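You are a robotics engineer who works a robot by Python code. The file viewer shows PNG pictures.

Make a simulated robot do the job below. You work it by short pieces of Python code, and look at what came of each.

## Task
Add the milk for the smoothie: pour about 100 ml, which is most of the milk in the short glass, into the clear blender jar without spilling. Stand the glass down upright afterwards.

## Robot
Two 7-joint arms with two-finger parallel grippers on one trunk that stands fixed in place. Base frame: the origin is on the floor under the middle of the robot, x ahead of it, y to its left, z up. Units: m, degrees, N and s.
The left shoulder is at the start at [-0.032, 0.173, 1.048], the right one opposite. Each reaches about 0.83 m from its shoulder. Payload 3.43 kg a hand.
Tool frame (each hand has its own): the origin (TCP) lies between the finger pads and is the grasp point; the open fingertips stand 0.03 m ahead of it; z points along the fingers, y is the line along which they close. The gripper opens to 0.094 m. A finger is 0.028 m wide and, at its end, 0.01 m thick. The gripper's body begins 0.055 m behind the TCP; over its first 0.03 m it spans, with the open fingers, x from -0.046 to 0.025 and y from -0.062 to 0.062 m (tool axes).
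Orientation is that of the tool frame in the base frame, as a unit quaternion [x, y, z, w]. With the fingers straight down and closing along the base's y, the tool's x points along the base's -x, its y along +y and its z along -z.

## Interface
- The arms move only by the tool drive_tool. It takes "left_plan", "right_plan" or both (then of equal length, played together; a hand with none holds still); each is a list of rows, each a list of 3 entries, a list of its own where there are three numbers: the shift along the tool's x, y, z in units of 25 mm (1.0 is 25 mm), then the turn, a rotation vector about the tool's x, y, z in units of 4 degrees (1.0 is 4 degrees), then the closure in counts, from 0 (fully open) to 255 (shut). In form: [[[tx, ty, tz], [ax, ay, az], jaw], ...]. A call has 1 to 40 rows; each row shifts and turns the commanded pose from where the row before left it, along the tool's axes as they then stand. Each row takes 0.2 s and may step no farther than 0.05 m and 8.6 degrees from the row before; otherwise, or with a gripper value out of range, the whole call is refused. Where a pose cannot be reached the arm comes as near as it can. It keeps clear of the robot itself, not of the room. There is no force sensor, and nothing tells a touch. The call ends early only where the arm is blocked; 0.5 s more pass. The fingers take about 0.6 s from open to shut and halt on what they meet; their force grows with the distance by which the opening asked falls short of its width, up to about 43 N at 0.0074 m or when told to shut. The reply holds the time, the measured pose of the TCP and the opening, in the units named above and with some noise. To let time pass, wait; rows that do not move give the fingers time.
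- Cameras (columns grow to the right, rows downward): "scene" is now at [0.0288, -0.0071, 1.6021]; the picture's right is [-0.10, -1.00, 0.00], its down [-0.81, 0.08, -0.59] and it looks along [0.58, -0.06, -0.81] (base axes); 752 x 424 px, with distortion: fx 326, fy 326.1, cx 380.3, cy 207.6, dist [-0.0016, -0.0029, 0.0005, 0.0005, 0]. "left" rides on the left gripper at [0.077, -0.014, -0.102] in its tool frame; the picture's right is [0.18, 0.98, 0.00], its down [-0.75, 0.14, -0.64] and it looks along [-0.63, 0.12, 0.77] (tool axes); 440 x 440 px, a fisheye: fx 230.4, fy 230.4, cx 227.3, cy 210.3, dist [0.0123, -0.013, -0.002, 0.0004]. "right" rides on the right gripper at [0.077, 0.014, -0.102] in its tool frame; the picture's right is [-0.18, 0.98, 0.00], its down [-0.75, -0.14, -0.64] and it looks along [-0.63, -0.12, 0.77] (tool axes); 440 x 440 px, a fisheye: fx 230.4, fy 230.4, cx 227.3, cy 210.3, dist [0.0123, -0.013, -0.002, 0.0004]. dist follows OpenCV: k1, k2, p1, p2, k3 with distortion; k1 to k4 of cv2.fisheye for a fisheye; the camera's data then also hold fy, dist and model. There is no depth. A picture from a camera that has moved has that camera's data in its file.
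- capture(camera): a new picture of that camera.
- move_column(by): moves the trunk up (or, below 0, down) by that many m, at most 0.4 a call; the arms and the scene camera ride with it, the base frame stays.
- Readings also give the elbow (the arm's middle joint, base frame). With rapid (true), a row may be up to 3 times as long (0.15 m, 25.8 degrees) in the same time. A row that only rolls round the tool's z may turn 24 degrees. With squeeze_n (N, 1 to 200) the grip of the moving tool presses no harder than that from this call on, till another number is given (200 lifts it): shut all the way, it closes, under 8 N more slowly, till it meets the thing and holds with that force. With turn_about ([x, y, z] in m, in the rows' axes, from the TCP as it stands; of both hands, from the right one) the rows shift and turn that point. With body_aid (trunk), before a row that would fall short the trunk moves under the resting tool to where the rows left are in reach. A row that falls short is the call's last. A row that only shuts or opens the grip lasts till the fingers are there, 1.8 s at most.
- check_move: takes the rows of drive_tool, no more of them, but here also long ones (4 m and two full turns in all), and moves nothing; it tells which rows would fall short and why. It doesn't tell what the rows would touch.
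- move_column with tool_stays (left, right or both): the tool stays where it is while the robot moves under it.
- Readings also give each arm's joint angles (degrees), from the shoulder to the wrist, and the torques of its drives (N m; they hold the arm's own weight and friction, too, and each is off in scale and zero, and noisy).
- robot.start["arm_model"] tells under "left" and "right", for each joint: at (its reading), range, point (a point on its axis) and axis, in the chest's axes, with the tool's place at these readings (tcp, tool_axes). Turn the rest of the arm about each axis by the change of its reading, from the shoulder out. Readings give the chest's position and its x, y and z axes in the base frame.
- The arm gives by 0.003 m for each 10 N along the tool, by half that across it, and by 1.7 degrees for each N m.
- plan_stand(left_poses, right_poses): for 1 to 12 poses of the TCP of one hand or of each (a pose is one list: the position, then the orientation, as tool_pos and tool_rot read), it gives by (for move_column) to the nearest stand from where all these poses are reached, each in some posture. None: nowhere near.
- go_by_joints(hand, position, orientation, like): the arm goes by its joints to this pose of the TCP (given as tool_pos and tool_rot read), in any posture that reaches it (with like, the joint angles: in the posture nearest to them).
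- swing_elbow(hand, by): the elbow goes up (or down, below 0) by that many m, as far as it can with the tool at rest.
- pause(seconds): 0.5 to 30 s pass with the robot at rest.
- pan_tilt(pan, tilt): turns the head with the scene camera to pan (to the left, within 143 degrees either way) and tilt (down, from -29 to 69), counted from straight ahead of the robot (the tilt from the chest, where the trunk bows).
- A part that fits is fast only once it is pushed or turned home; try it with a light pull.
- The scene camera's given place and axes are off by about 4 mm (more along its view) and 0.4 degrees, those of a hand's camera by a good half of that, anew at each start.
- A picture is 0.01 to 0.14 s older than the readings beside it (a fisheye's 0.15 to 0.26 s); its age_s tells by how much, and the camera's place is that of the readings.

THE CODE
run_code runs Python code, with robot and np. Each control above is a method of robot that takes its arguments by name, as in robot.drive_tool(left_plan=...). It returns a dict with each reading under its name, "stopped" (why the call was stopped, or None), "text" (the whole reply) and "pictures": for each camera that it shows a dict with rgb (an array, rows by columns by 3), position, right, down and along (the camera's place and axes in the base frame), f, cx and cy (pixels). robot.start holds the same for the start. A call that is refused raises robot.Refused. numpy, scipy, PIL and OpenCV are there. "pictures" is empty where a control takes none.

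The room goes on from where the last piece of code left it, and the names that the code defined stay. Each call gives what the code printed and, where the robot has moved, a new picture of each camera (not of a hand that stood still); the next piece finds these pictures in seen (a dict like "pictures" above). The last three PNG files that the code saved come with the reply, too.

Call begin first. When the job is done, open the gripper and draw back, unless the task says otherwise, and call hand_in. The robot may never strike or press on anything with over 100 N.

Request:
begin()

```text
The code runs in /workdir/runs/start0.
time: 0.0
left_tool_pos: [0.2868, 0.0783, 1.3008]
left_tool_rot: [0.0, 1.0, 0.0, 0.0]
left_gripper_width: 0.0941
left_joint angles: [-63.9, 12.6, -28.2, 62.8, -14.6, 112.9, 30.0]
left_joint torques: [-3.64, -4.93, 1.08, -5.37, 0.01, -0.02, 0.0]
left_elbow: [0.0563, 0.2002, 1.3605]
right_tool_pos: [0.2568, -0.1473, 1.3004]
right_tool_rot: [0.0, 1.0, 0.0, 0.001]
right_gripper_width: 0.0941
right_joint angles: [66.8, -18.2, 77.6, 72.3, -3.0, 109.9, 8.4]
right_joint torques: [-2.13, -2.3, 0.26, -5.58, 0.01, 0.03, 0.02]
right_elbow: [-0.0077, -0.1821, 1.372]
trunk travel left (down, up): [-0.321, 0.014]
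chest position: [-0.0625, 0.0, 1.0499]
chest axes: [[0.9957, -0.0002, -0.0931], [0.0002, 1.0, 0.0], [0.0931, 0.0, 0.9957]]
head pan, tilt: [-5.5, 54.2]
at 0 s; pictures: scene, right, left
```

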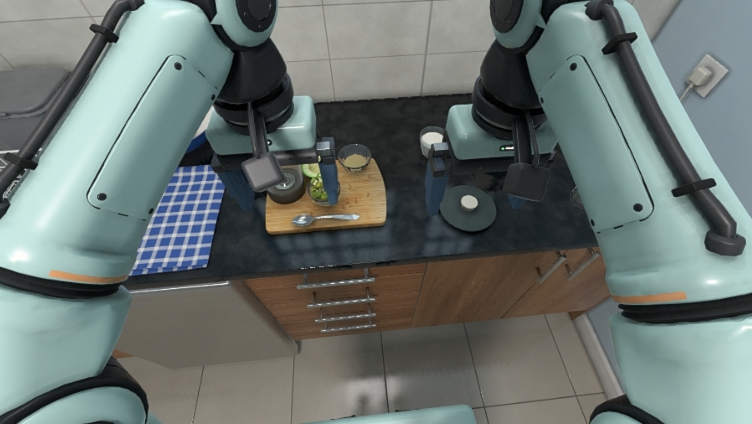

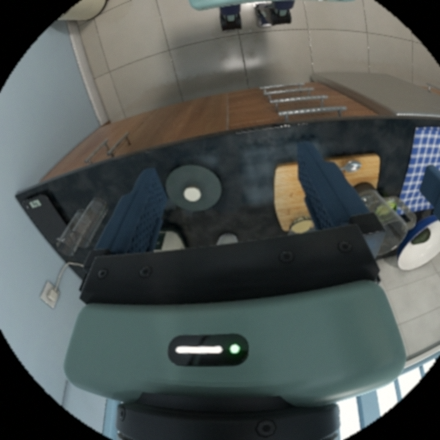

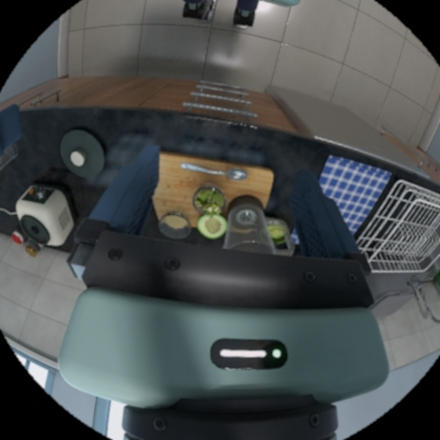

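```python
from PIL import Image
import cv2, os
print(os.getcwd())
s=robot.start
for k,v in s.items():
    if k!='pictures': print(k,':',v)
for c,p in s['pictures'].items():
    print(c,{k:v for k,v in p.items() if k!='rgb'})
def save(p,name,scale=2,box=None):
    im=p['rgb'] if isinstance(p,dict) else p
    if box is not None: im=im[box[1]:box[3],box[0]:box[2]]
    im=cv2.resize(np.ascontiguousarray(im),None,fx=scale,fy=scale,interpolation=cv2.INTER_CUBIC)
    Image.fromarray(im).save(name)
save(s['pictures']['scene'],'a.png',4,(180,60,620,290))
save(s['pictures']['left'],'b.png',3)
save(s['pictures']['right'],'c.png',3)
```

```text
/workdir/runs/start0
stopped : None
text : time: 0.0
left_tool_pos: [0.2868, 0.0783, 1.3008]
left_tool_rot: [0.0, 1.0, 0.0, 0.0]
left_gripper_width: 0.0941
left_joint angles: [-63.9, 12.6, -28.2, 62.8, -14.6, 112.9, 30.0]
left_joint torques: [-3.64, -4.93, 1.08, -5.37, 0.01, -0.02, 0.0]
left_elbow: [0.0563, 0.2002, 1.3605]
right_tool_pos: [0.2568, -0.1473, 1.3004]
right_tool_rot: [0.0, 1.0, 0.0, 0.001]
right_gripper_width: 0.0941
right_joint angles: [66.8, -18.2, 77.6, 72.3, -3.0, 109.9, 8.4]
right_joint torques: [-2.13, -2.3, 0.26, -5.58, 0.01, 0.03, 0.02]
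right_elbow: [-0.0077, -0.1821, 1.372]
trunk travel left (down, up): [-0.321, 0.014]
chest position: [-0.0625, 0.0, 1.0499]
chest axes: [[0.9957, -0.0002, -0.0931], [0.0002, 1.0, 0.0], [0.0931, 0.0, 0.9957]]
head pan, tilt: [-5.5, 54.2]
time : 0.0
left_tool_pos : [0.2868, 0.0783, 1.3008]
left_tool_rot : [0.0, 1.0, 0.0, 0.0]
left_gripper_width : 0.0941
left_joint angles : [-63.9, 12.6, -28.2, 62.8, -14.6, 112.9, 30.0]
left_joint torques : [-3.64, -4.93, 1.08, -5.37, 0.01, -0.02, 0.0]
left_elbow : [0.0563, 0.2002, 1.3605]
right_tool_pos : [0.2568, -0.1473, 1.3004]
right_tool_rot : [0.0, 1.0, 0.0, 0.001]
right_gripper_width : 0.0941
right_joint angles : [66.8, -18.2, 77.6, 72.3, -3.0, 109.9, 8.4]
right_joint torques : [-2.13, -2.3, 0.26, -5.58, 0.01, 0.03, 0.02]
right_elbow : [-0.0077, -0.1821, 1.372]
trunk travel left (down, up) : [-0.321, 0.014]
chest position : [-0.0625, 0.0, 1.0499]
chest axes : [[0.9957, -0.0002, -0.0931], [0.0002, 1.0, 0.0], [0.0931, 0.0, 0.9957]]
head pan, tilt : [-5.5, 54.2]
arm_model : {'left': {'at': [-63.85, 12.62, -28.18, 62.76, -14.6, 112.86, 30.03], 'range': [[-129.0, 129.0], [-84.0, 118.0], [-147.0, 147.0], [2.0, 147.0], [-164.0, 164.0], [-115.0, 115.0], [-172.0, 172.0]], 'point': [[0.03, 0.1192, -0.1485], [0.03, 0.1734, 0.0], [0.0393, 0.188, 0.0952], [0.0895, 0.2008, 0.3177], [0.1517, 0.1713, 0.3925], [0.3051, 0.078, 0.4858], [0.3117, 0.078, 0.4162]], 'axis': [[0.0, 0.3429, 0.9394], [0.8977, 0.4139, -0.1511], [-0.0963, -0.1503, -0.9839], [0.5882, 0.7889, -0.1781], [-0.758, 0.461, -0.4615], [0.4981, 0.8659, 0.0468], [-0.0936, 0.0001, 0.9956]], 'slides': [False, False, False, False, False, False, False], 'tcp': [0.3243, 0.078, 0.2817], 'tool_axes': [[-0.9956, -0.0001, -0.0936], [-0.0001, 1.0, -0.0001], [0.0936, -0.0001, -0.9956]]}, 'right': {'at':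 [66.78, -18.23, 77.59, 72.29, -3.03, 109.94, 8.43], 'range': [[-129.0, 129.0], [-84.0, 118.0], [-147.0, 147.0], [2.0, 147.0], [-164.0, 164.0], [-115.0, 115.0], [-172.0, 172.0]], 'point': [[0.03, -0.1192, -0.1485], [0.03, -0.1734, 0.0], [0.0181, -0.1788, 0.0958], [0.0249, -0.1856, 0.3241], [0.0954, -0.1761, 0.3967], [0.2763, -0.1483, 0.483], [0.2828, -0.1483, 0.4133]], 'axis': [[0.0, 0.3429, -0.9394], [0.919, 0.3703, 0.1352], [-0.1233, -0.0557, 0.9908], [-0.1681, 0.9852, 0.0344], [0.8942, 0.1377, 0.426], [-0.146, 0.9892, -0.0135], [0.093, 0.0001, -0.9957]], 'slides': [False, False, False, False, False, False, False], 'tcp': [0.2954, -0.1482, 0.2788], 'tool_axes': [[-0.9957, 0.0001, -0.093], [0.0001, 1.0, 0.0002], [0.093, 0.0001, -0.9957]]}}
scene {'position': array([ 0.0288, -0.0071,  1.6021]), 'right': array([-0.0963, -0.9954,  0.    ]), 'down': array([-0.8069,  0.0781, -0.5855]), 'along': array([ 0.5828, -0.0564, -0.8107]), 'f': 326.0, 'cx': 380.3, 'cy': 207.6, 'fy': 326.1, 'dist': array([-0.0016, -0.0029,  0.0005,  0.0005,  0.    ]), 'model': 'radial', 'age_s': 0.048}
right {'position': array([ 0.1801, -0.1331,  1.4049]), 'right': array([ 0.1837,  0.983 , -0.    ]), 'down': array([ 0.7537, -0.1409,  0.6419]), 'along': array([ 0.631 , -0.1179, -0.7668]), 'f': 230.4, 'cx': 227.3, 'cy': 210.3, 'fy': 230.4, 'dist': array([ 0.0123, -0.013 , -0.002 ,  0.0004]), 'model': 'fisheye', 'age_s': 0.161}
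left {'position': array([0.2086, 0.0641, 1.4043]), 'right': array([-0.1845,  0.9828, -0.001 ]), 'down': array([0.7532, 0.1421, 0.6423]), 'along': array([ 0.6313,  0.1177, -0.7665]), 'f': 230.4, 'cx': 227.3, 'cy': 210.3, 'fy': 230.4, 'dist': array([ 0.0123, -0.013 , -0.002 ,  0.0004]), 'model': 'fisheye', 'age_s': 0.161}
at 0 s; pictures: a.png, b.png, c.png
```

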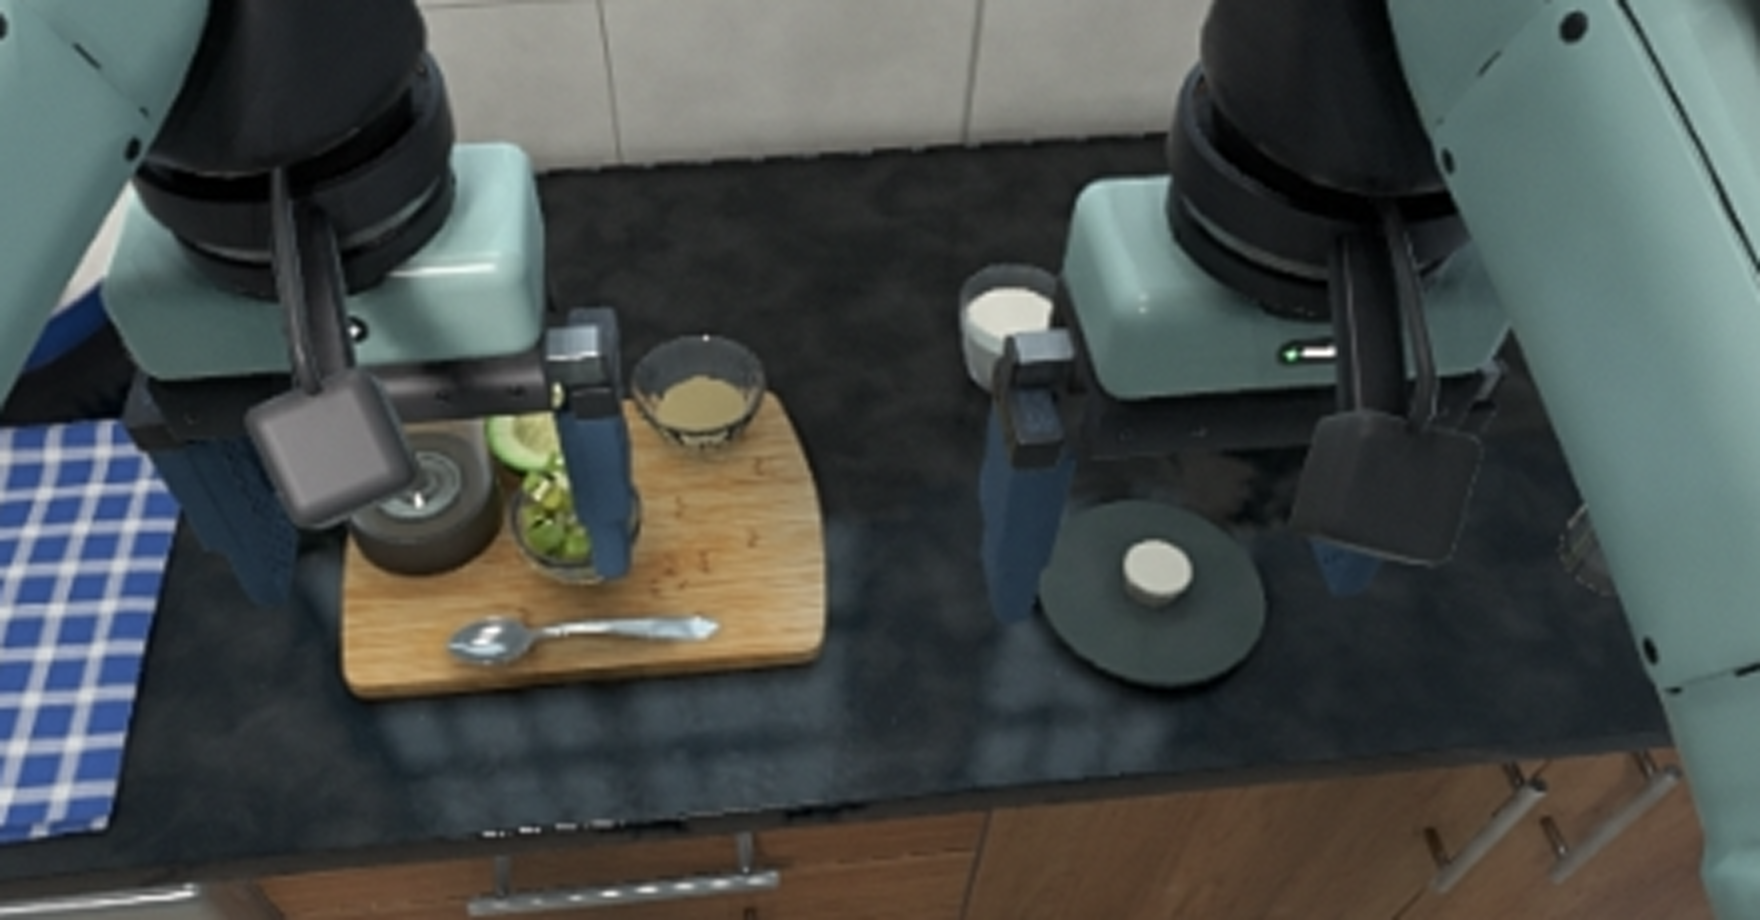

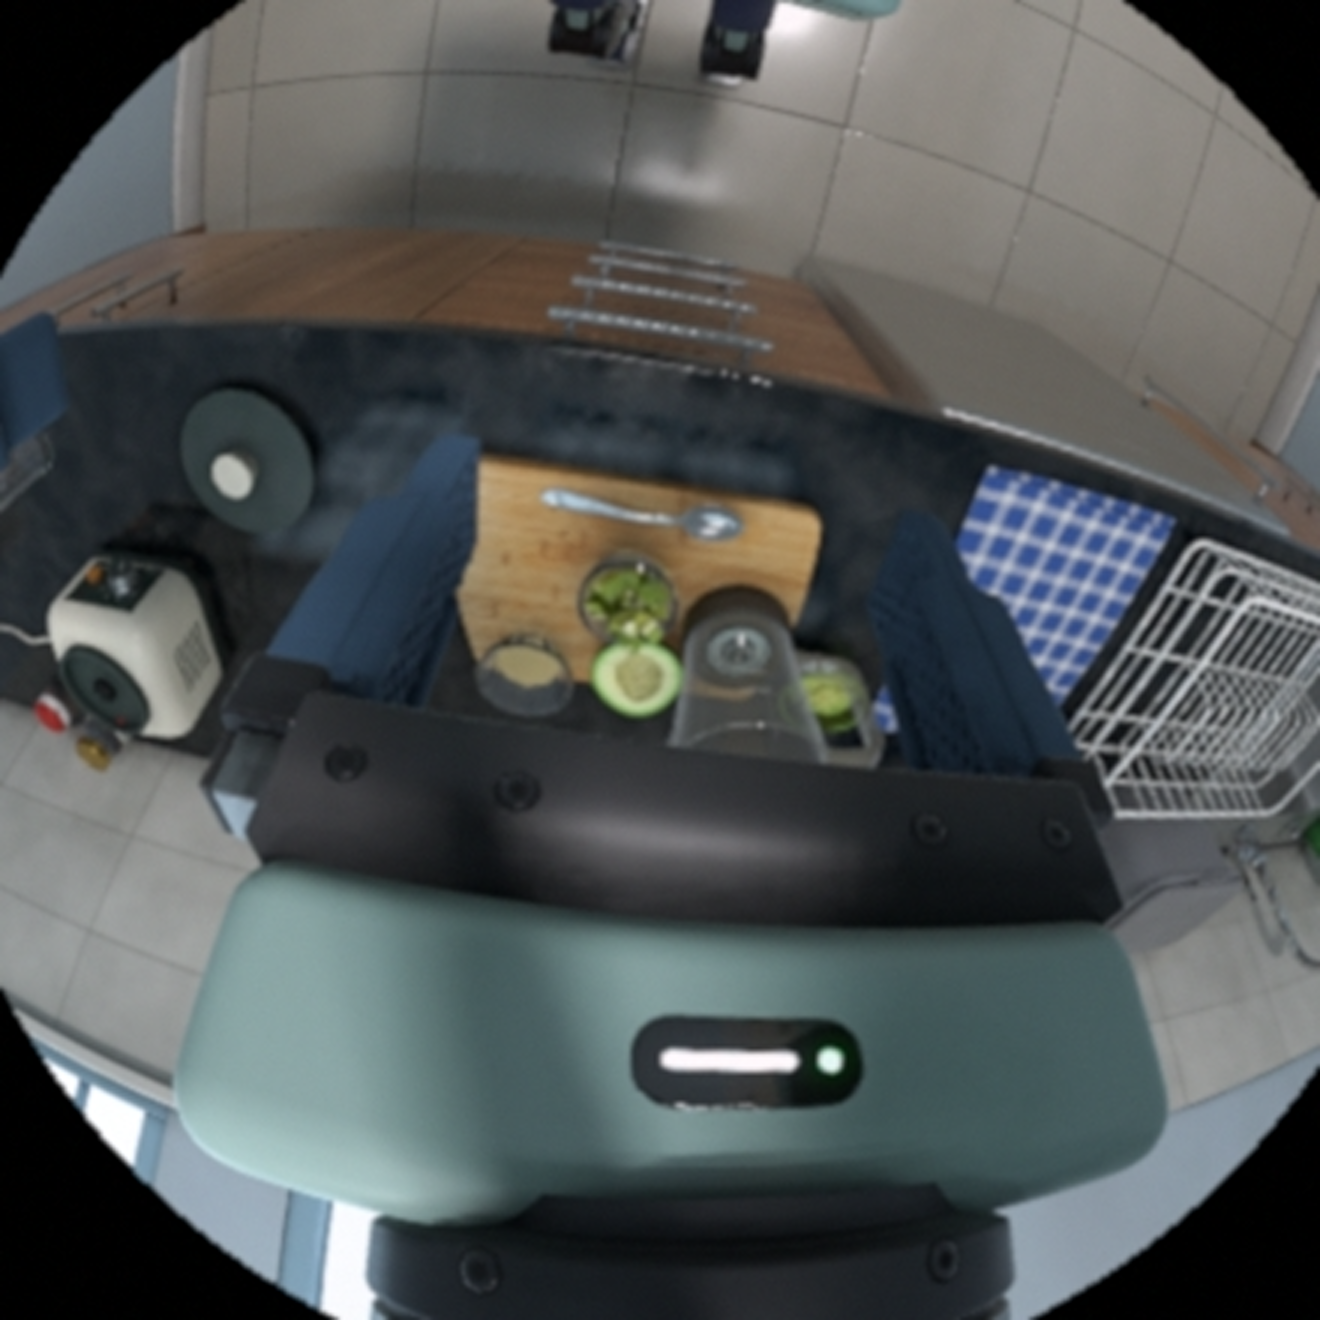

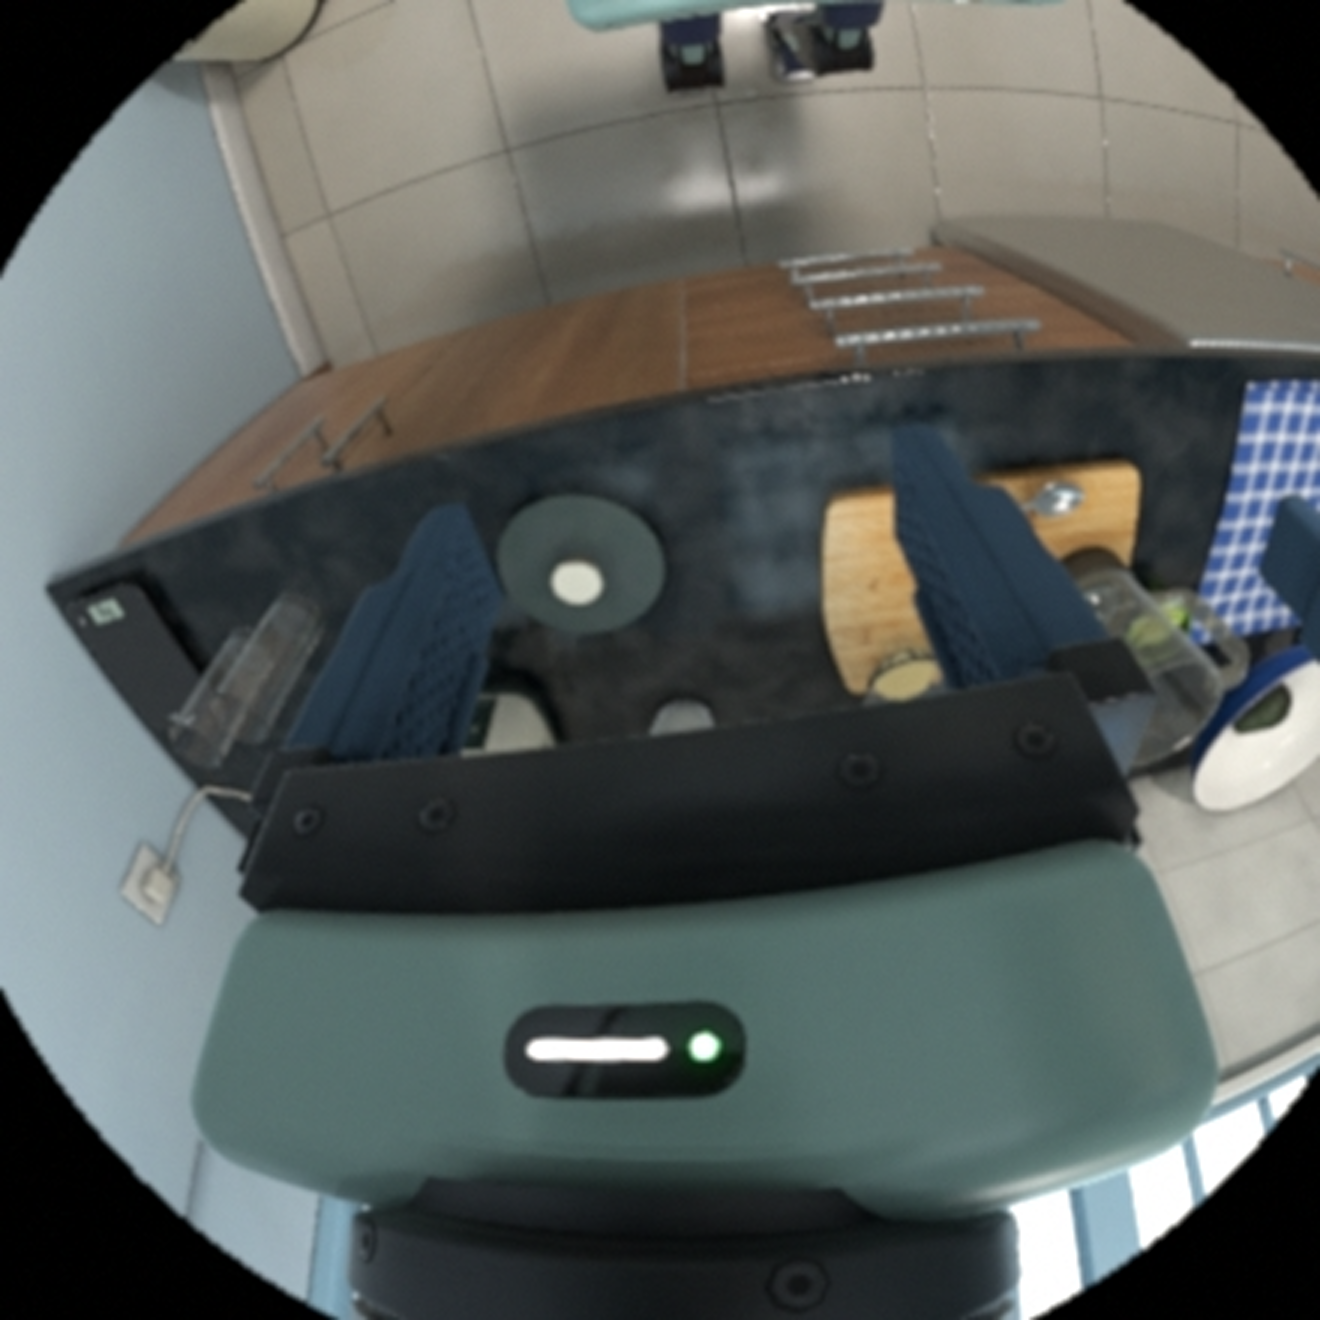

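```python
from scipy.spatial.transform import Rotation as Rot, Slerp
np.set_printoptions(precision=4,suppress=True,linewidth=160)
def K_(p): return np.array([[p['f'],0,p['cx']],[0,p.get('fy',p['f']),p['cy']],[0,0,1.]])
def Rc(p): return np.array([p['right'],p['down'],p['along']]).T
def ray(p,u,v):
    pt=np.array([[[u,v]]],float)
    if p['model']=='fisheye':
        x=(u-p['cx'])/p['f']; y=(v-p['cy'])/p['fy']; td=np.hypot(x,y); k=p['dist']; t=td
        for i in range(20):
            t=td/(1+k[0]*t**2+k[1]*t**4+k[2]*t**6+k[3]*t**8)
        d=np.array([np.sin(t)*x/max(td,1e-9),np.sin(t)*y/max(td,1e-9),np.cos(t)])
    else:
        n=cv2.undistortPoints(pt,K_(p),np.array(p['dist'],float))[0,0]
        d=np.array([n[0],n[1],1.])
    d=Rc(p)@d
    return np.array(p['position'],float),d/np.linalg.norm(d)
def proj(p,X):
    X=np.atleast_2d(np.array(X,float)); c=(X-p['position'])@Rc(p)
    if p['model']=='fisheye':
        r=np.hypot(c[:,0],c[:,1]); t=np.arctan2(r,c[:,2]); k=p['dist']
        td=t*(1+k[0]*t**2+k[1]*t**4+k[2]*t**6+k[3]*t**8)
        return np.stack([p['cx']+p['f']*td*c[:,0]/np.maximum(r,1e-9),p['cy']+p['fy']*td*c[:,1]/np.maximum(r,1e-9)],1)
    return cv2.projectPoints(c.reshape(-1,1,3),np.zeros(3),np.zeros(3),K_(p),np.array(p['dist'],float))[0][:,0]
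def onz(p,u,v,z):
    o,d=ray(p,u,v); return o+d*(z-o[2])/d[2]
def tri(*obs):
    A=np.zeros((3,3));b=np.zeros(3);rs=[ray(*o) for o in obs]
    for o,d in rs:
        M=np.eye(3)-np.outer(d,d);A+=M;b+=M@o
    X=np.linalg.solve(A,b)
    return X,[float(np.linalg.norm(np.cross(X-o,d)).round(4)) for o,d in rs]
P0=s['pictures']
print('lid knob',tri((P0['scene'],180+1158/4,60+568/4),(P0['left'],231/3,477/3),(P0['right'],577/3,582/3)))
print('spoon bowl',tri((P0['scene'],180+490/4,60+640/4),(P0['left'],712/3,522/3),(P0['right'],1057/3,497/3)))
print('board corner',tri((P0['scene'],180+350/4,60+690/4),(P0['left'],818/3,510/3),(P0['right'],1137/3,466/3)))
print('towel corner',tri((P0['scene'],180+107/4,60+828/4),(P0['left'],990/3,467/3),(P0['right'],1248/3,382/3)))
print('jar blade',tri((P0['scene'],180+420/4,60+480/4),(P0['left'],738/3,650/3)))
```

```text
lid knob (array([ 0.5021, -0.2832,  0.931 ]), [0.0039, 0.0025, 0.0017])
spoon bowl (array([0.4904, 0.1409, 0.9239]), [0.0056, 0.0029, 0.0029])
board corner (array([0.4659, 0.2248, 0.92  ]), [0.0047, 0.0044, 0.0014])
towel corner (array([0.3956, 0.3634, 0.9038]), [0.0035, 0.0013, 0.0026])
jar blade (array([0.3996, 0.121 , 1.1833]), [0.0037, 0.0037])
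at 0 s; pictures: none, as the robot has not moved
```

```python
sc=P0['scene']
for n,uv in dict(edgeL=(130,288),edgeM=(380,266),edgeR=(597,246),backM=(380,99),glass=(433,156)).items(): print(n,onz(sc,*uv,0.9))
print('right cam corner',onz(P0['right'],50/3,585/3,0.9))
r=robot.pan_tilt(pan=0,tilt=15)
p=robot.capture(camera='scene')['pictures']['scene']; save(p,'a.png',1.5)
r=robot.pan_tilt(pan=-60,tilt=30)
p=robot.capture(camera='scene')['pictures']['scene']; save(p,'b.png',1.5)
r=robot.pan_tilt(pan=60,tilt=30)
p=robot.capture(camera='scene')['pictures']['scene']; save(p,'c.png',1.5)
r=robot.pan_tilt(pan=0,tilt=50)
print(r['text'])
```

```text
edgeL [0.3652 0.5292 0.9   ]
edgeM [ 0.365  -0.0389  0.9   ]
edgeR [ 0.3672 -0.5731  0.9   ]
backM [ 1.0003 -0.1     0.9   ]
glass [ 0.7083 -0.2317  0.9   ]
right cam corner [ 0.376  -0.9768  0.9   ]
time: 7.3
left_tool_pos: [0.2868, 0.0784, 1.3008]
left_tool_rot: [0.0, 1.0, 0.0, 0.0]
left_gripper_width: 0.0941
left_joint angles: [-63.9, 12.6, -28.2, 62.8, -14.6, 112.9, 30.0]
left_joint torques: [-3.66, -4.87, 1.12, -5.42, 0.02, -0.02, 0.01]
left_elbow: [0.0563, 0.2002, 1.3605]
right_tool_pos: [0.2569, -0.1473, 1.3004]
right_tool_rot: [0.0, 1.0, 0.0, 0.001]
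right_gripper_width: 0.0941
right_joint angles: [66.8, -18.2, 77.6, 72.3, -3.0, 109.9, 8.4]
right_joint torques: [-2.1, -2.16, 0.29, -5.49, 0.02, 0.02, 0.0]
right_elbow: [-0.0077, -0.1821, 1.372]
trunk travel left (down, up): [-0.321, 0.014]
chest position: [-0.0625, 0.0, 1.0499]
chest axes: [[0.9957, 0.0, -0.0931], [0.0, 1.0, 0.0], [0.0931, 0.0, 0.9957]]
head pan, tilt: [0.0, 50.0]
at 7 s; pictures: scene, a.png, b.png, c.png
```

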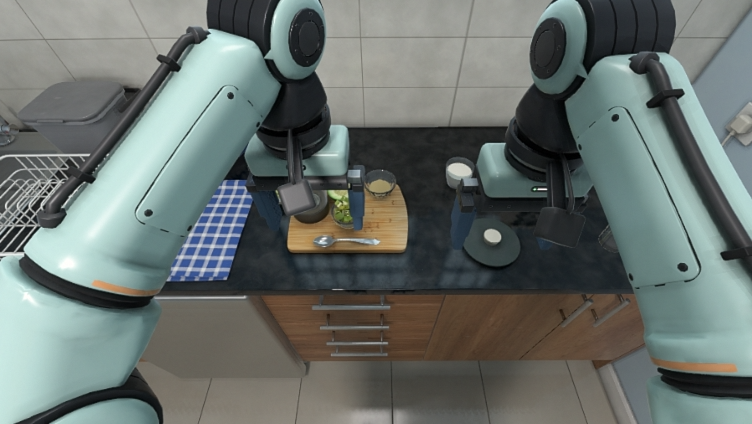

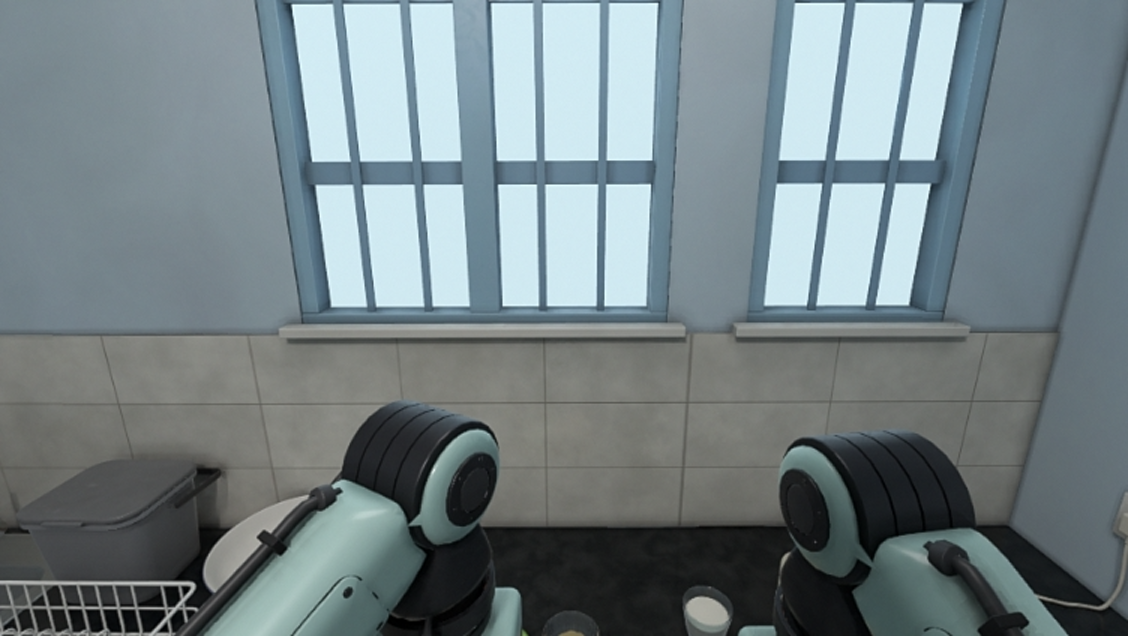

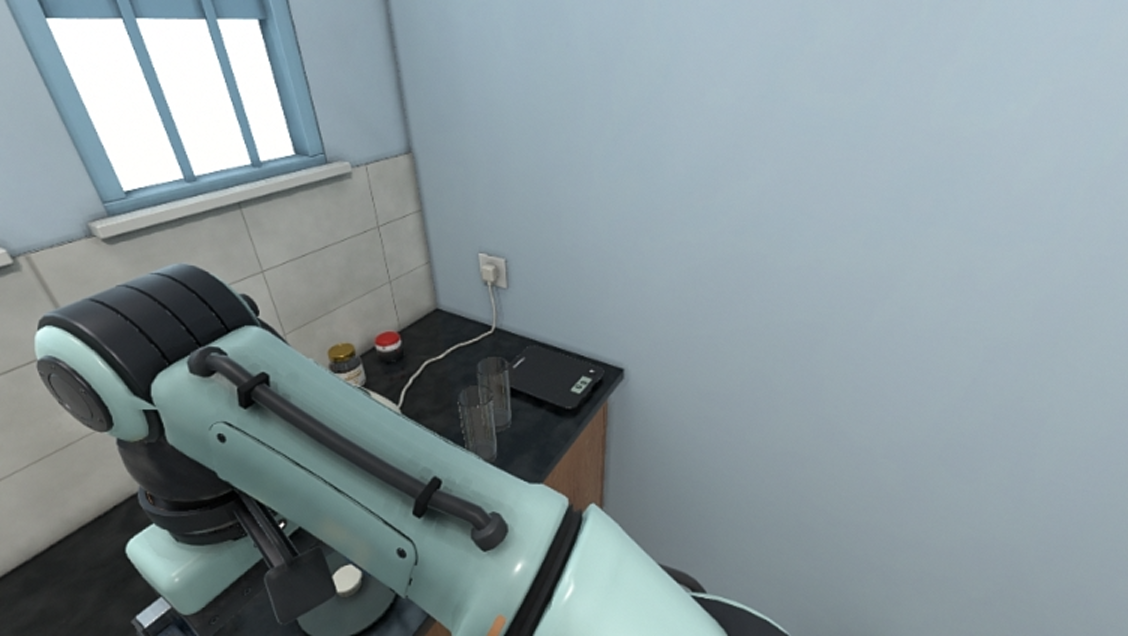

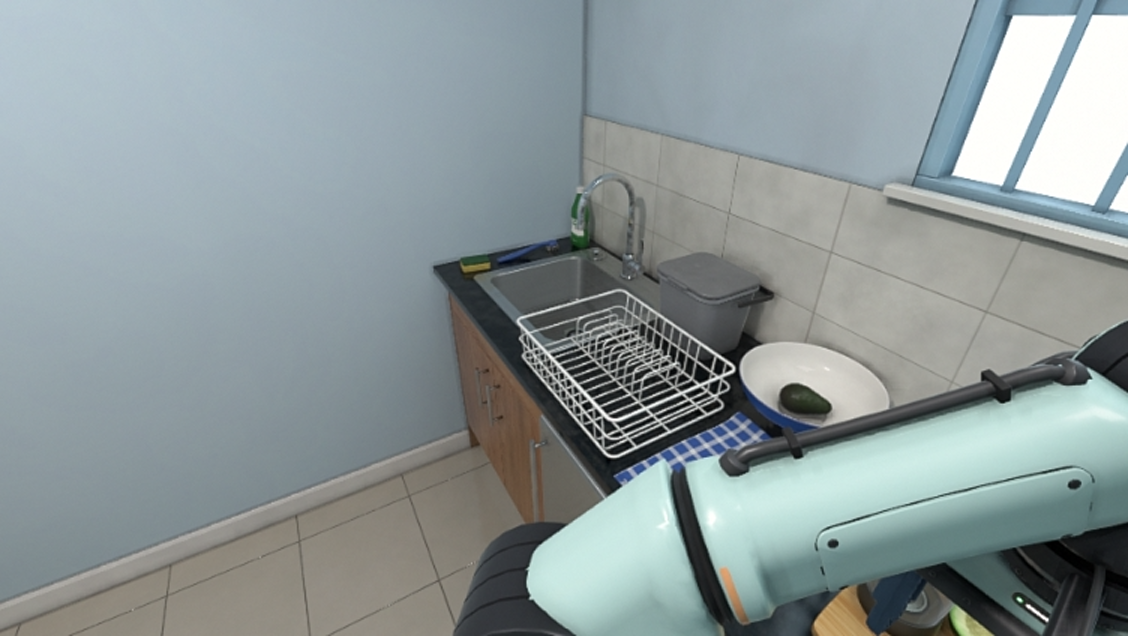

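```python
state=r
def pose(h,st=None):
    st=st or state
    return np.array(st[h+'_tool_pos'],float),Rot.from_quat(st[h+'_tool_rot'])
def rows_from(poses,p0,R0,jaw):
    rows=[];p=p0;R=R0
    for i,(q,S) in enumerate(poses):
        t=R.inv().apply(q-p)/0.025
        a=np.degrees((R.inv()*S).as_rotvec())/4
        j=jaw[i] if hasattr(jaw,'__len__') else jaw
        rows.append([[float(x) for x in t],[float(x) for x in a],int(j)])
        p=q;R=S
    return rows
def interp(p0,R0,p1,R1,n=None,step=0.025,ang=5,smooth=True):
    p1=np.array(p1,float)
    d=np.linalg.norm(p1-p0);a=np.degrees((R0.inv()*R1).magnitude())
    k=1.5 if smooth else 1
    if n is None: n=int(max(2,np.ceil(k*d/step),np.ceil(k*a/ang)))
    rv=(R0.inv()*R1).as_rotvec();out=[]
    for i in range(1,n+1):
        s=i/n
        if smooth: s=3*s*s-2*s**3
        out.append((p0+(p1-p0)*s,R0*Rot.from_rotvec(rv*s)))
    return out
def brief(r,hands=('left','right')):
    print('t',r.get('time'),'stopped:',r['stopped'])
    for h in hands:
        if h+'_tool_pos' in r: print(h,r[h+'_tool_pos'],r[h+'_tool_rot'],'w',r[h+'_gripper_width'],'q',r[h+'_joint angles'],'elb',r[h+'_elbow'])
    print('chest',r.get('chest position'),r.get('trunk travel left (down, up)'))
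JAW={'left':0,'right':0}
def move(h,p1,R1=None,n=None,step=0.025,ang=5,jaw=None,smooth=True,**kw):
    global state
    p0,R0=pose(h); R1=R0 if R1 is None else R1
    if jaw is not None: JAW[h]=jaw
    rows=rows_from(interp(p0,R0,p1,R1,n,step,ang,smooth),p0,R0,JAW[h])
    for i in range(0,len(rows),40):
        state=robot.drive_tool(**{h+'_plan':rows[i:i+40]},**kw)
        if state['stopped']: break
    brief(state,(h,)); return state
pl,Rl=pose('left');pr,Rr=pose('right')
L=rows_from(interp(pl,Rl,[0.24,0.45,1.29],Rl,n=20),pl,Rl,0)
Rw=rows_from(interp(pr,Rr,[0.22,-0.50,1.29],Rr,n=20),pr,Rr,0)
print(robot.check_move(left_plan=L,right_plan=Rw)['text'])
state=robot.drive_tool(left_plan=L,right_plan=Rw);brief(state)
print(state['pictures'].keys())
```

```text
right hand would fall short: row 17 (row 17: joint 6 at its end (1 is at the shoulder); short by 0.017 m and 0.0 degrees; no clear posture reaches the last pose from here; it does with the tool turned by [-15.0, 0.0, 0.0] degrees about the base axes; with body_aid the robot looks for a place from which the rows are in reach)
t 11.3 stopped: None
left [0.242, 0.4263, 1.2879] [0.0, 1.0, -0.001, 0.0] w 0.0941 q [-36.2, -2.9, -50.0, 55.5, -22.2, 114.1, -26.2] elb [0.0168, 0.3007, 1.3416]
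right [0.2249, -0.4695, 1.2917] [0.0, 1.0, 0.0, 0.001] w 0.0941 q [56.7, 1.3, 29.7, 48.1, -17.5, 115.4, -37.8] elb [0.0323, -0.3063, 1.3412]
chest [-0.0625, 0.0, 1.05] [-0.321, 0.014]
dict_keys([])
at 11 s; pictures: scene, right, left
```

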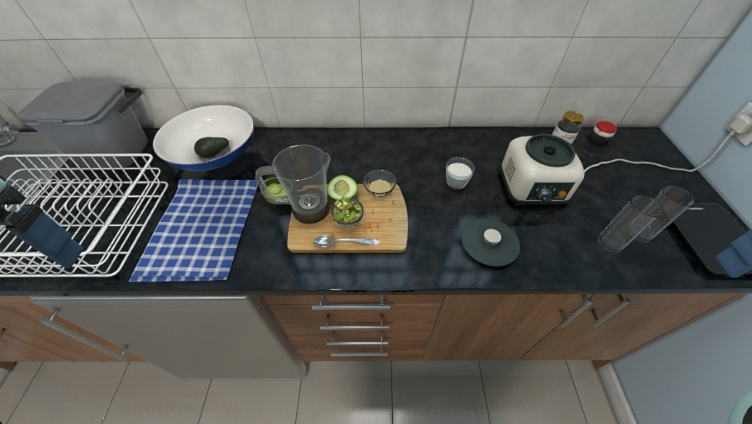

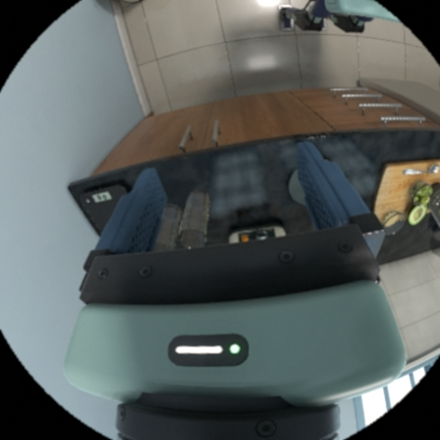

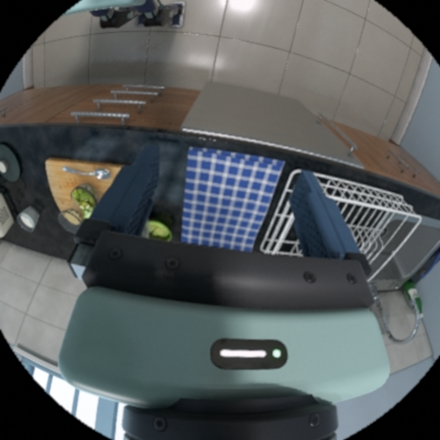

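```python
P1={k:v for k,v in seen.items()}
sc=P1['scene']; print({k:v for k,v in sc.items() if k!='rgb'})
save(sc,'a.png',9,(245,130,415,260))
save(sc,'b.png',14,(425,140,505,205))
print(state['text'])
```

```text
{'position': array([ 0.0331, -0.0001,  1.6077]), 'right': array([-0.0002, -1.    ,  0.    ]), 'down': array([-0.7665,  0.0002, -0.6422]), 'along': array([ 0.6422, -0.0001, -0.7665]), 'f': 326.0, 'cx': 380.3, 'cy': 207.6, 'fy': 326.1, 'dist': array([-0.0016, -0.0029,  0.0005,  0.0005,  0.    ]), 'model': 'radial', 'age_s': 0.038}
time: 11.3
left_tool_pos: [0.242, 0.4263, 1.2879]
left_tool_rot: [0.0, 1.0, -0.001, 0.0]
left_gripper_width: 0.0941
left_joint angles: [-36.2, -2.9, -50.0, 55.5, -22.2, 114.1, -26.2]
left_joint torques: [-1.69, -0.36, 1.42, -5.28, 0.07, -0.01, -0.03]
left_elbow: [0.0168, 0.3007, 1.3416]
right_tool_pos: [0.2249, -0.4695, 1.2917]
right_tool_rot: [0.0, 1.0, 0.0, 0.001]
right_gripper_width: 0.0941
right_joint angles: [56.7, 1.3, 29.7, 48.1, -17.5, 115.4, -37.8]
right_joint torques: [-1.6, -11.98, 1.52, -4.66, -0.04, -0.06, 0.05]
right_elbow: [0.0323, -0.3063, 1.3412]
right hand out of reach, approached as far as the arm can: row 17 (row 17: joint 6 at its end (1 is at the shoulder); short by 0.012 m and 0.0 degrees)
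left joints allow a turn about the tool's z of: [150.0, -200.0]
right joints allow a turn about the tool's z of: [210.0, -130.0]
trunk travel left (down, up): [-0.321, 0.014]
chest position: [-0.0625, 0.0, 1.05]
chest axes: [[0.9957, 0.0, -0.0929], [0.0, 1.0, 0.0], [0.0929, 0.0, 0.9957]]
head pan, tilt: [0.0, 50.0]
at 11 s; pictures: a.png, b.png
```

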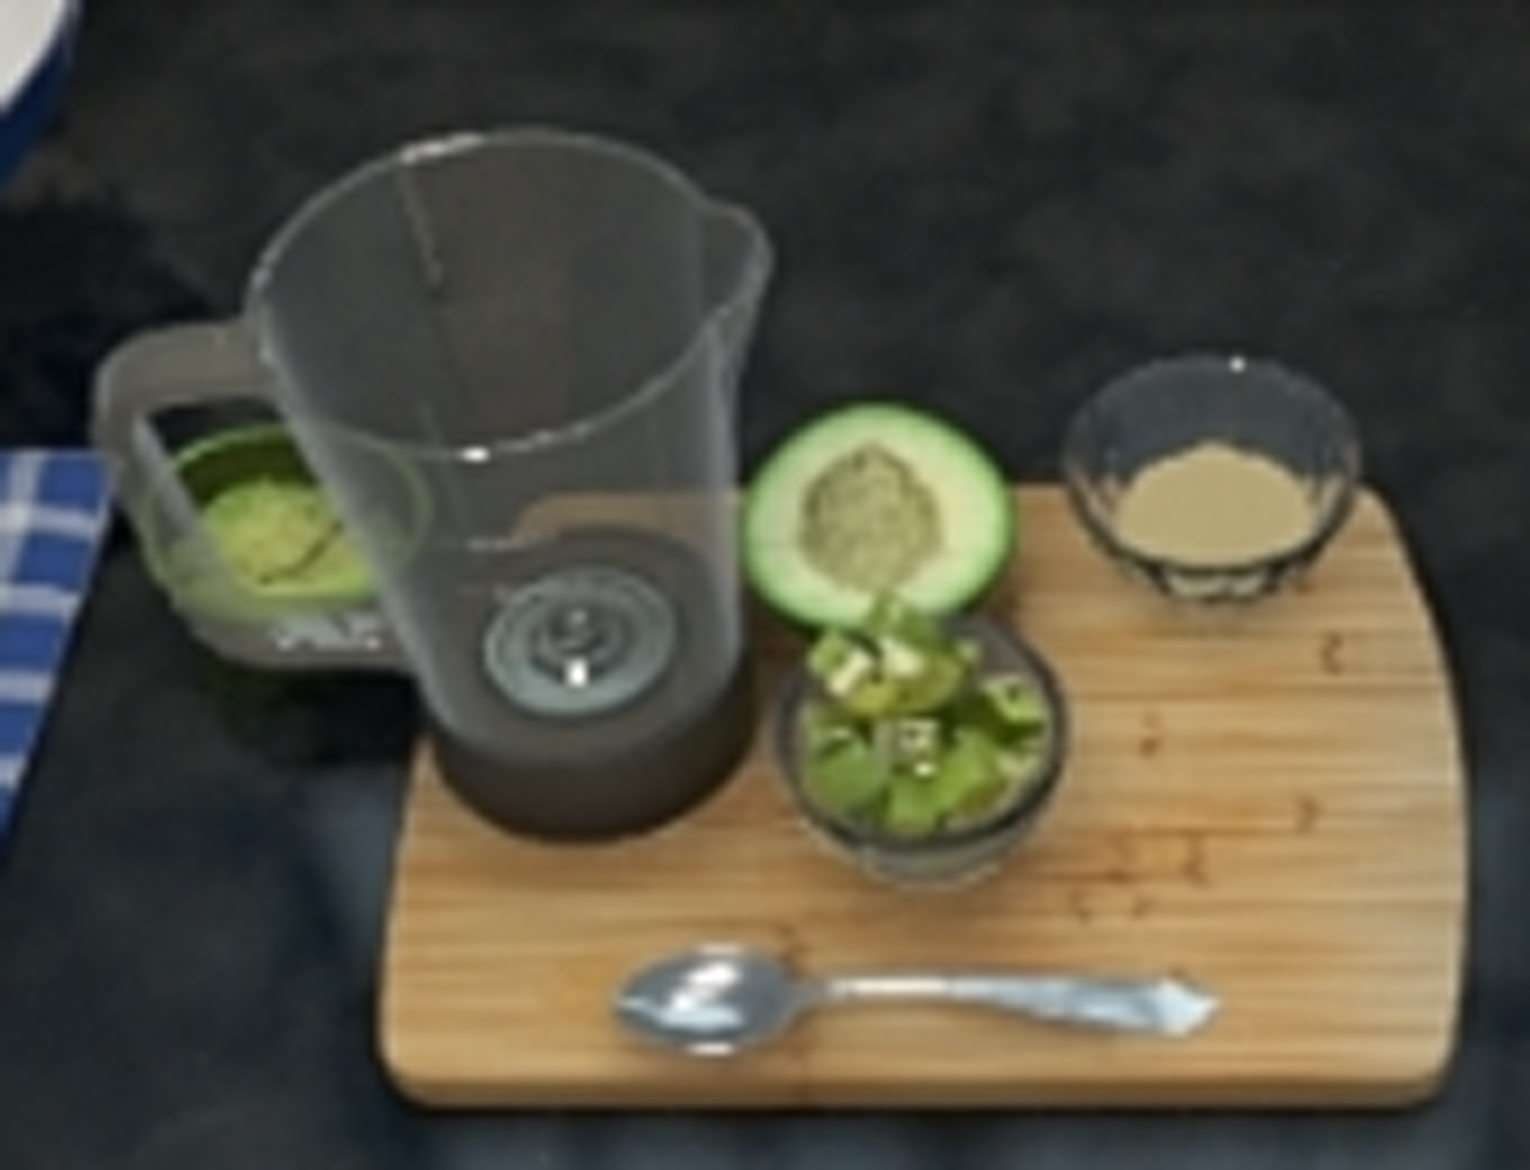

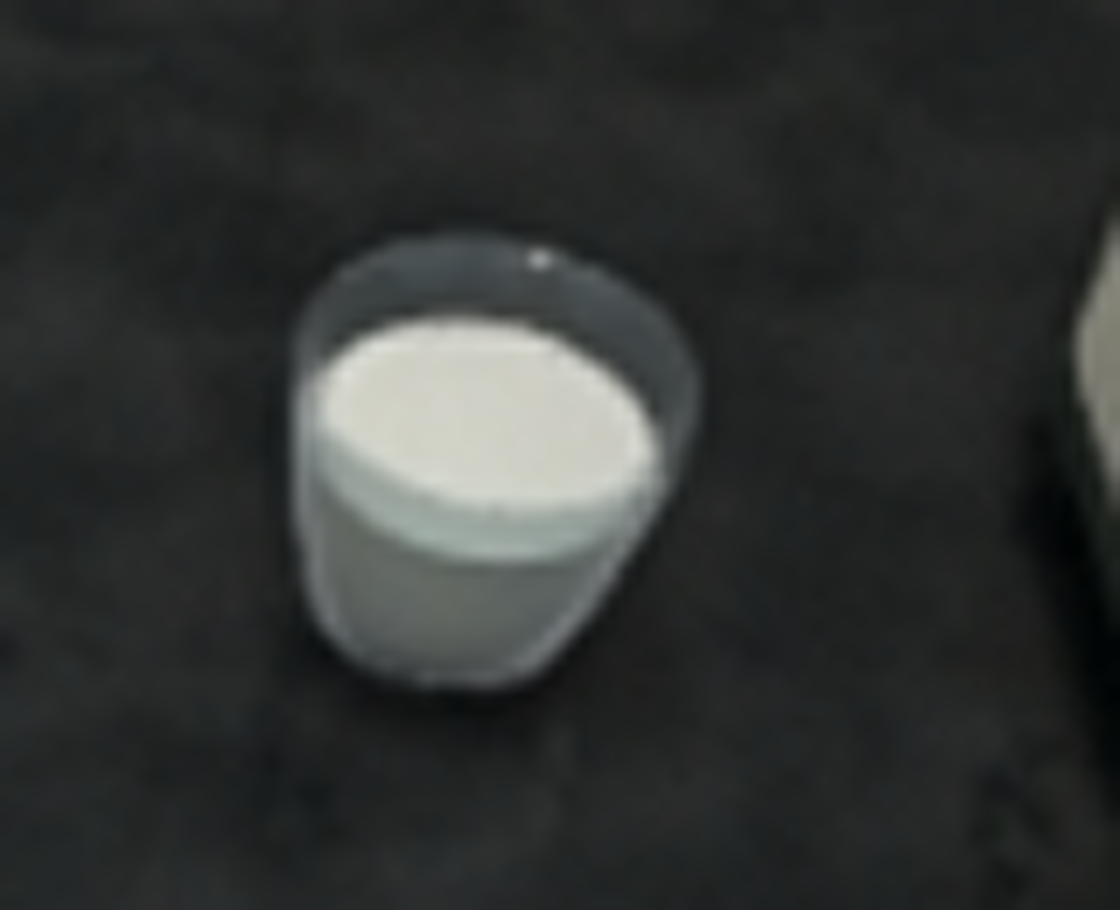

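```python
from scipy.optimize import least_squares
def U(pts,s,box): return (np.array(pts,float)+0.5)/s-0.5+np.array(box[:2])
def circ(p,uv,z):
    X=np.array([onz(p,u,v,z)[:2] for u,v in uv])
    f=lambda a: np.linalg.norm(X-a[:2],axis=1)-a[2]
    o=least_squares(f,[*X.mean(0),0.04]); return o.x,np.abs(o.fun).max()
rim=U([(298,345),(350,268),(460,233),(580,257),(670,320),(701,390),(540,508),(420,490),(330,420)],14,(425,140))
for z in (0.95,0.96,0.97,0.98,0.99,1.0): print('rim',z,circ(sc,rim,z))
milk=U([(315,400),(370,335),(460,317),(560,340),(640,410),(662,470),(620,530),(520,562),(400,535),(335,475)],14,(425,140))
for z in (0.94,0.95,0.96,0.97): print('milk',z,circ(sc,milk,z))
base=U([(310,600),(340,655),(400,682),(470,690),(530,680),(560,650)],14,(425,140))
print('base',circ(sc,base,0.902),[onz(sc,*b,0.902) for b in base])
jr=U([(250,310),(300,220),(410,152),(530,128),(640,155),(700,200),(690,370),(600,425),(475,455),(350,435),(275,375)],9,(245,130))
for z in (1.08,1.1,1.12,1.14,1.16): print('jar rim',z,circ(sc,jr,z))
jb=U([(432,735),(470,800),(570,840),(680,815),(750,730)],9,(245,130))
print('jar base',circ(sc,jb,0.918))
```

```text
rim 0.95 (array([ 0.7448, -0.2358,  0.0419]), np.float64(0.0009602590558335303))
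rim 0.96 (array([ 0.734 , -0.2322,  0.0413]), np.float64(0.0009456587967867844))
rim 0.97 (array([ 0.7232, -0.2286,  0.0406]), np.float64(0.0009310585375402539))
rim 0.98 (array([ 0.7124, -0.225 ,  0.04  ]), np.float64(0.00091645827848999))
rim 0.99 (array([ 0.7015, -0.2214,  0.0393]), np.float64(0.0009018580195406037))
rim 1.0 (array([ 0.6907, -0.2178,  0.0387]), np.float64(0.0008872577604671222))
milk 0.94 (array([ 0.7346, -0.233 ,  0.0365]), np.float64(0.0014202844842292825))
milk 0.95 (array([ 0.7241, -0.2296,  0.0359]), np.float64(0.001399013186565129))
milk 0.96 (array([ 0.7136, -0.2261,  0.0354]), np.float64(0.0013777418890417864))
milk 0.97 (array([ 0.7031, -0.2226,  0.0348]), np.float64(0.0013564705915639769))
base (array([ 0.7246, -0.2287,  0.0285]), np.float64(0.0009909996834918805)) [array([ 0.7236, -0.2006,  0.902 ]), array([ 0.7073, -0.2049,  0.902 ]), array([ 0.6993, -0.2165,  0.902 ]), array([ 0.697, -0.231,  0.902]), array([ 0.6999, -0.2442,  0.902 ]), array([ 0.7087, -0.2521,  0.902 ])]
jar rim 1.08 (array([0.6204, 0.1936, 0.0633]), np.float64(0.0019872173366792673))
jar rim 1.1 (array([0.5981, 0.1863, 0.0609]), np.float64(0.0019119011583430962))
jar rim 1.12 (array([0.5759, 0.1789, 0.0585]), np.float64(0.001836584980293425))
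jar rim 1.14 (array([0.5536, 0.1716, 0.0561]), np.float64(0.0017612688024114462))
jar rim 1.16 (array([0.5314, 0.1642, 0.0537]), np.float64(0.0016859526240860165))
jar base (array([0.6069, 0.191 , 0.0488]), np.float64(0.0013406714653023746))
at 11 s; pictures: none, as the robot has not moved
```

```python
AM=robot.start['arm_model']
def chest(st=None):
    st=st or state
    return np.array(st['chest position'],float),np.array(st['chest axes'],float).T
def fk(h,q,ch=None,full=False):
    m=AM[h];cp,cR=ch or chest()
    R=np.eye(3);t=np.zeros(3);pts=[];axs=[]
    for i in range(7):
        a=np.array(m['axis'][i]);a=a/np.linalg.norm(a);p=np.array(m['point'][i])
        pts.append(cp+cR@(R@p+t));axs.append(cR@R@a)
        Ri=Rot.from_rotvec(a*np.radians(q[i]-m['at'][i])).as_matrix()
        t=t+R@(p-Ri@p);R=R@Ri
    P=cp+cR@(R@np.array(m['tcp'])+t);T=cR@R@np.array(m['tool_axes']).T
    return (P,T,np.array(pts),np.array(axs)) if full else (P,T)
for h in('left','right'):
    P,T,pts,_=fk(h,state[h+'_joint angles'],full=True);print(P,Rot.from_matrix(T).as_quat(),pts[3],state[h+'_tool_pos'],state[h+'_elbow'])
def ik(h,P,R,q0,ch=None,it=60,pull=None):
    rg=np.array(AM[h]['range']);q=np.clip(np.array(q0,float),rg[:,0]+2,rg[:,1]-2);Rm=R.as_matrix()
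    for k in range(it):
        p,T,pts,axs=fk(h,q,ch,True)
        e=np.r_[P-p,0.3*Rot.from_matrix(Rm@T.T).as_rotvec()]
        if np.linalg.norm(e)<2e-4: break
        J=np.vstack([np.cross(axs,p-pts).T,0.3*axs.T])
        W=np.ones(7)
        for rep in range(2):
            dq=W*((J*W).T@np.linalg.solve((J*W)@(J*W).T+1e-4*np.eye(6),e))
            qn=q+np.degrees(dq);bad=(qn<rg[:,0]+2)|(qn>rg[:,1]-2)
            if not bad.any():break
            W[bad]=0.02
        dq=np.degrees(dq);dq*=min(1,15/max(np.abs(dq).max(),1e-9))
        q=np.clip(q+dq,rg[:,0]+2,rg[:,1]-2)
    return q,np.linalg.norm(e),pts
def Rgrasp(yaw,pitch):
    y=np.radians(yaw);f=np.radians(pitch)
    z=np.array([np.cos(y)*np.cos(f),np.sin(y)*np.cos(f),-np.sin(f)])
    x=np.array([np.cos(y)*np.sin(f),np.sin(y)*np.sin(f),np.cos(f)])
    return Rot.from_matrix(np.array([x,np.cross(z,x),z]).T)
rng=np.random.default_rng(0)
def sols(h,P,R,n=25,ch=None):
    rg=np.array(AM[h]['range']);out=[]
    for i in range(n):
        q,e,pts=ik(h,np.array(P),R,rng.uniform(rg[:,0],rg[:,1])*0.8,ch)
        if e<1e-3: out.append((q,pts))
    return sorted(out,key=lambda a:a[1][3][2])
for q,pts in sols('right',[0.72,-0.229,0.943],Rgrasp(0,25),40): print(q.round(0),pts[3],pts[5])
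```

```text
[0.2419 0.4276 1.2879] [-0.0005  1.     -0.0002  0.0005] [0.0161 0.3013 1.3413] [0.242, 0.4263, 1.2879] [0.0168, 0.3007, 1.3416]
[ 0.2248 -0.4685  1.2902] [-0.0006  1.      0.0004  0.0001] [ 0.0302 -0.3045  1.3372] [0.2249, -0.4695, 1.2917] [0.0323, -0.3063, 1.3412]
[ 33.  90. 100.  61.  34. -44.  33.] [ 0.2514 -0.3141  0.9782] [ 0.5341 -0.2289  1.0297]
[ 34.  84.  91.  61.  38. -41.  40.] [ 0.2512 -0.3233  1.0004] [ 0.5341 -0.2289  1.0297]
[ 33.  80.  82.  61.  42. -37.  46.] [ 0.2513 -0.3279  1.0208] [ 0.5341 -0.2289  1.0297]
[  32.   74.   71.   61. -135.   33. -125.] [ 0.2521 -0.3287  1.0485] [ 0.5341 -0.2289  1.0297]
[ -25.   90. -100.   61.  -39.  -40.  -70.] [ 0.2771 -0.078   1.0613] [ 0.5341 -0.2289  1.0297]
[  30.   71.   64.   61. -133.   30. -121.] [ 0.2528 -0.3265  1.0639] [ 0.5341 -0.2289  1.0297]
[  29.   68.   59.   61. -132.   28. -116.] [ 0.2535 -0.3234  1.0763] [ 0.5341 -0.2289  1.0297]
[ 26.  64.  49.  61.  50. -24.  71.] [ 0.2549 -0.3151  1.0967] [ 0.5341 -0.2289  1.0297]
[  26.   64.   48.   61. -130.   24. -108.] [ 0.2551 -0.3142  1.0984] [ 0.5341 -0.2289  1.0297]
[ 24.  62.  44.  61.  50. -22.  76.] [ 0.2558 -0.3098  1.106 ] [ 0.5341 -0.2289  1.0297]
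[-22.  70. -63.  61. 130.  24.  81.] [ 0.2748 -0.1259  1.1391] [ 0.5341 -0.2289  1.0297]
[ -21.   68.  -60.   61.  -50.  -23. -102.] [ 0.2743 -0.1317  1.1434] [ 0.5341 -0.2289  1.0297]
[  12.   56.   16.   61. -139.   12.  -73.] [ 0.2606 -0.2722  1.1445] [ 0.5341 -0.2289  1.0297]
[ 11.  56.  15.  61.  40. -12. 109.] [ 0.2609 -0.2699  1.1459] [ 0.5341 -0.2289  1.0297]
[   7.   55.    5.   61. -152.   10.  -52.] [ 0.2627 -0.2541  1.1543] [ 0.5341 -0.2289  1.0297]
[ -17.   63.  -47.   61.  -49.  -18. -115.] [ 0.2723 -0.1564  1.1564] [ 0.5341 -0.2289  1.0297]
[  3.  55.  -3.  61.  13.  -8. 148.] [ 0.2642 -0.2407  1.1594] [ 0.5341 -0.2289  1.0297]
[  2.  55.  -3.  61.  12.  -8. 151.] [ 0.2643 -0.2393  1.1599] [ 0.5341 -0.2289  1.0297]
[  2.  55.  -5.  61.   9.  -8. 154.] [ 0.2645 -0.2372  1.1605] [ 0.5341 -0.2289  1.0297]
[-15.  61. -41.  61. 133.  15.  58.] [ 0.2712 -0.1687  1.1606] [ 0.5341 -0.2289  1.0297]
[  1.  56.  -7.  61.   4.  -8. 161.] [ 0.2649 -0.2335  1.1615] [ 0.5341 -0.2289  1.0297]
[ -5.  57. -18.  61. 157.   9.  16.] [ 0.2672 -0.2119  1.1649] [ 0.5341 -0.2289  1.0297]
[  -9.   58.  -28.   61.  -37.  -11. -143.] [ 0.2689 -0.1944  1.165 ] [ 0.5341 -0.2289  1.0297]
[ -8.  58. -25.  61. 147.  10.  32.] [ 0.2684 -0.1994  1.1652] [ 0.5341 -0.2289  1.0297]
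[ -8.  58. -24.  61. 147.  10.  31.] [ 0.2683 -0.2007  1.1652] [ 0.5341 -0.2289  1.0297]
[  -7.   57.  -22.   61.  -29.  -10. -155.] [ 0.2678 -0.2053  1.1654] [ 0.534  -0.2289  1.0297]
at 11 s; pictures: none, as the robot has not moved
```

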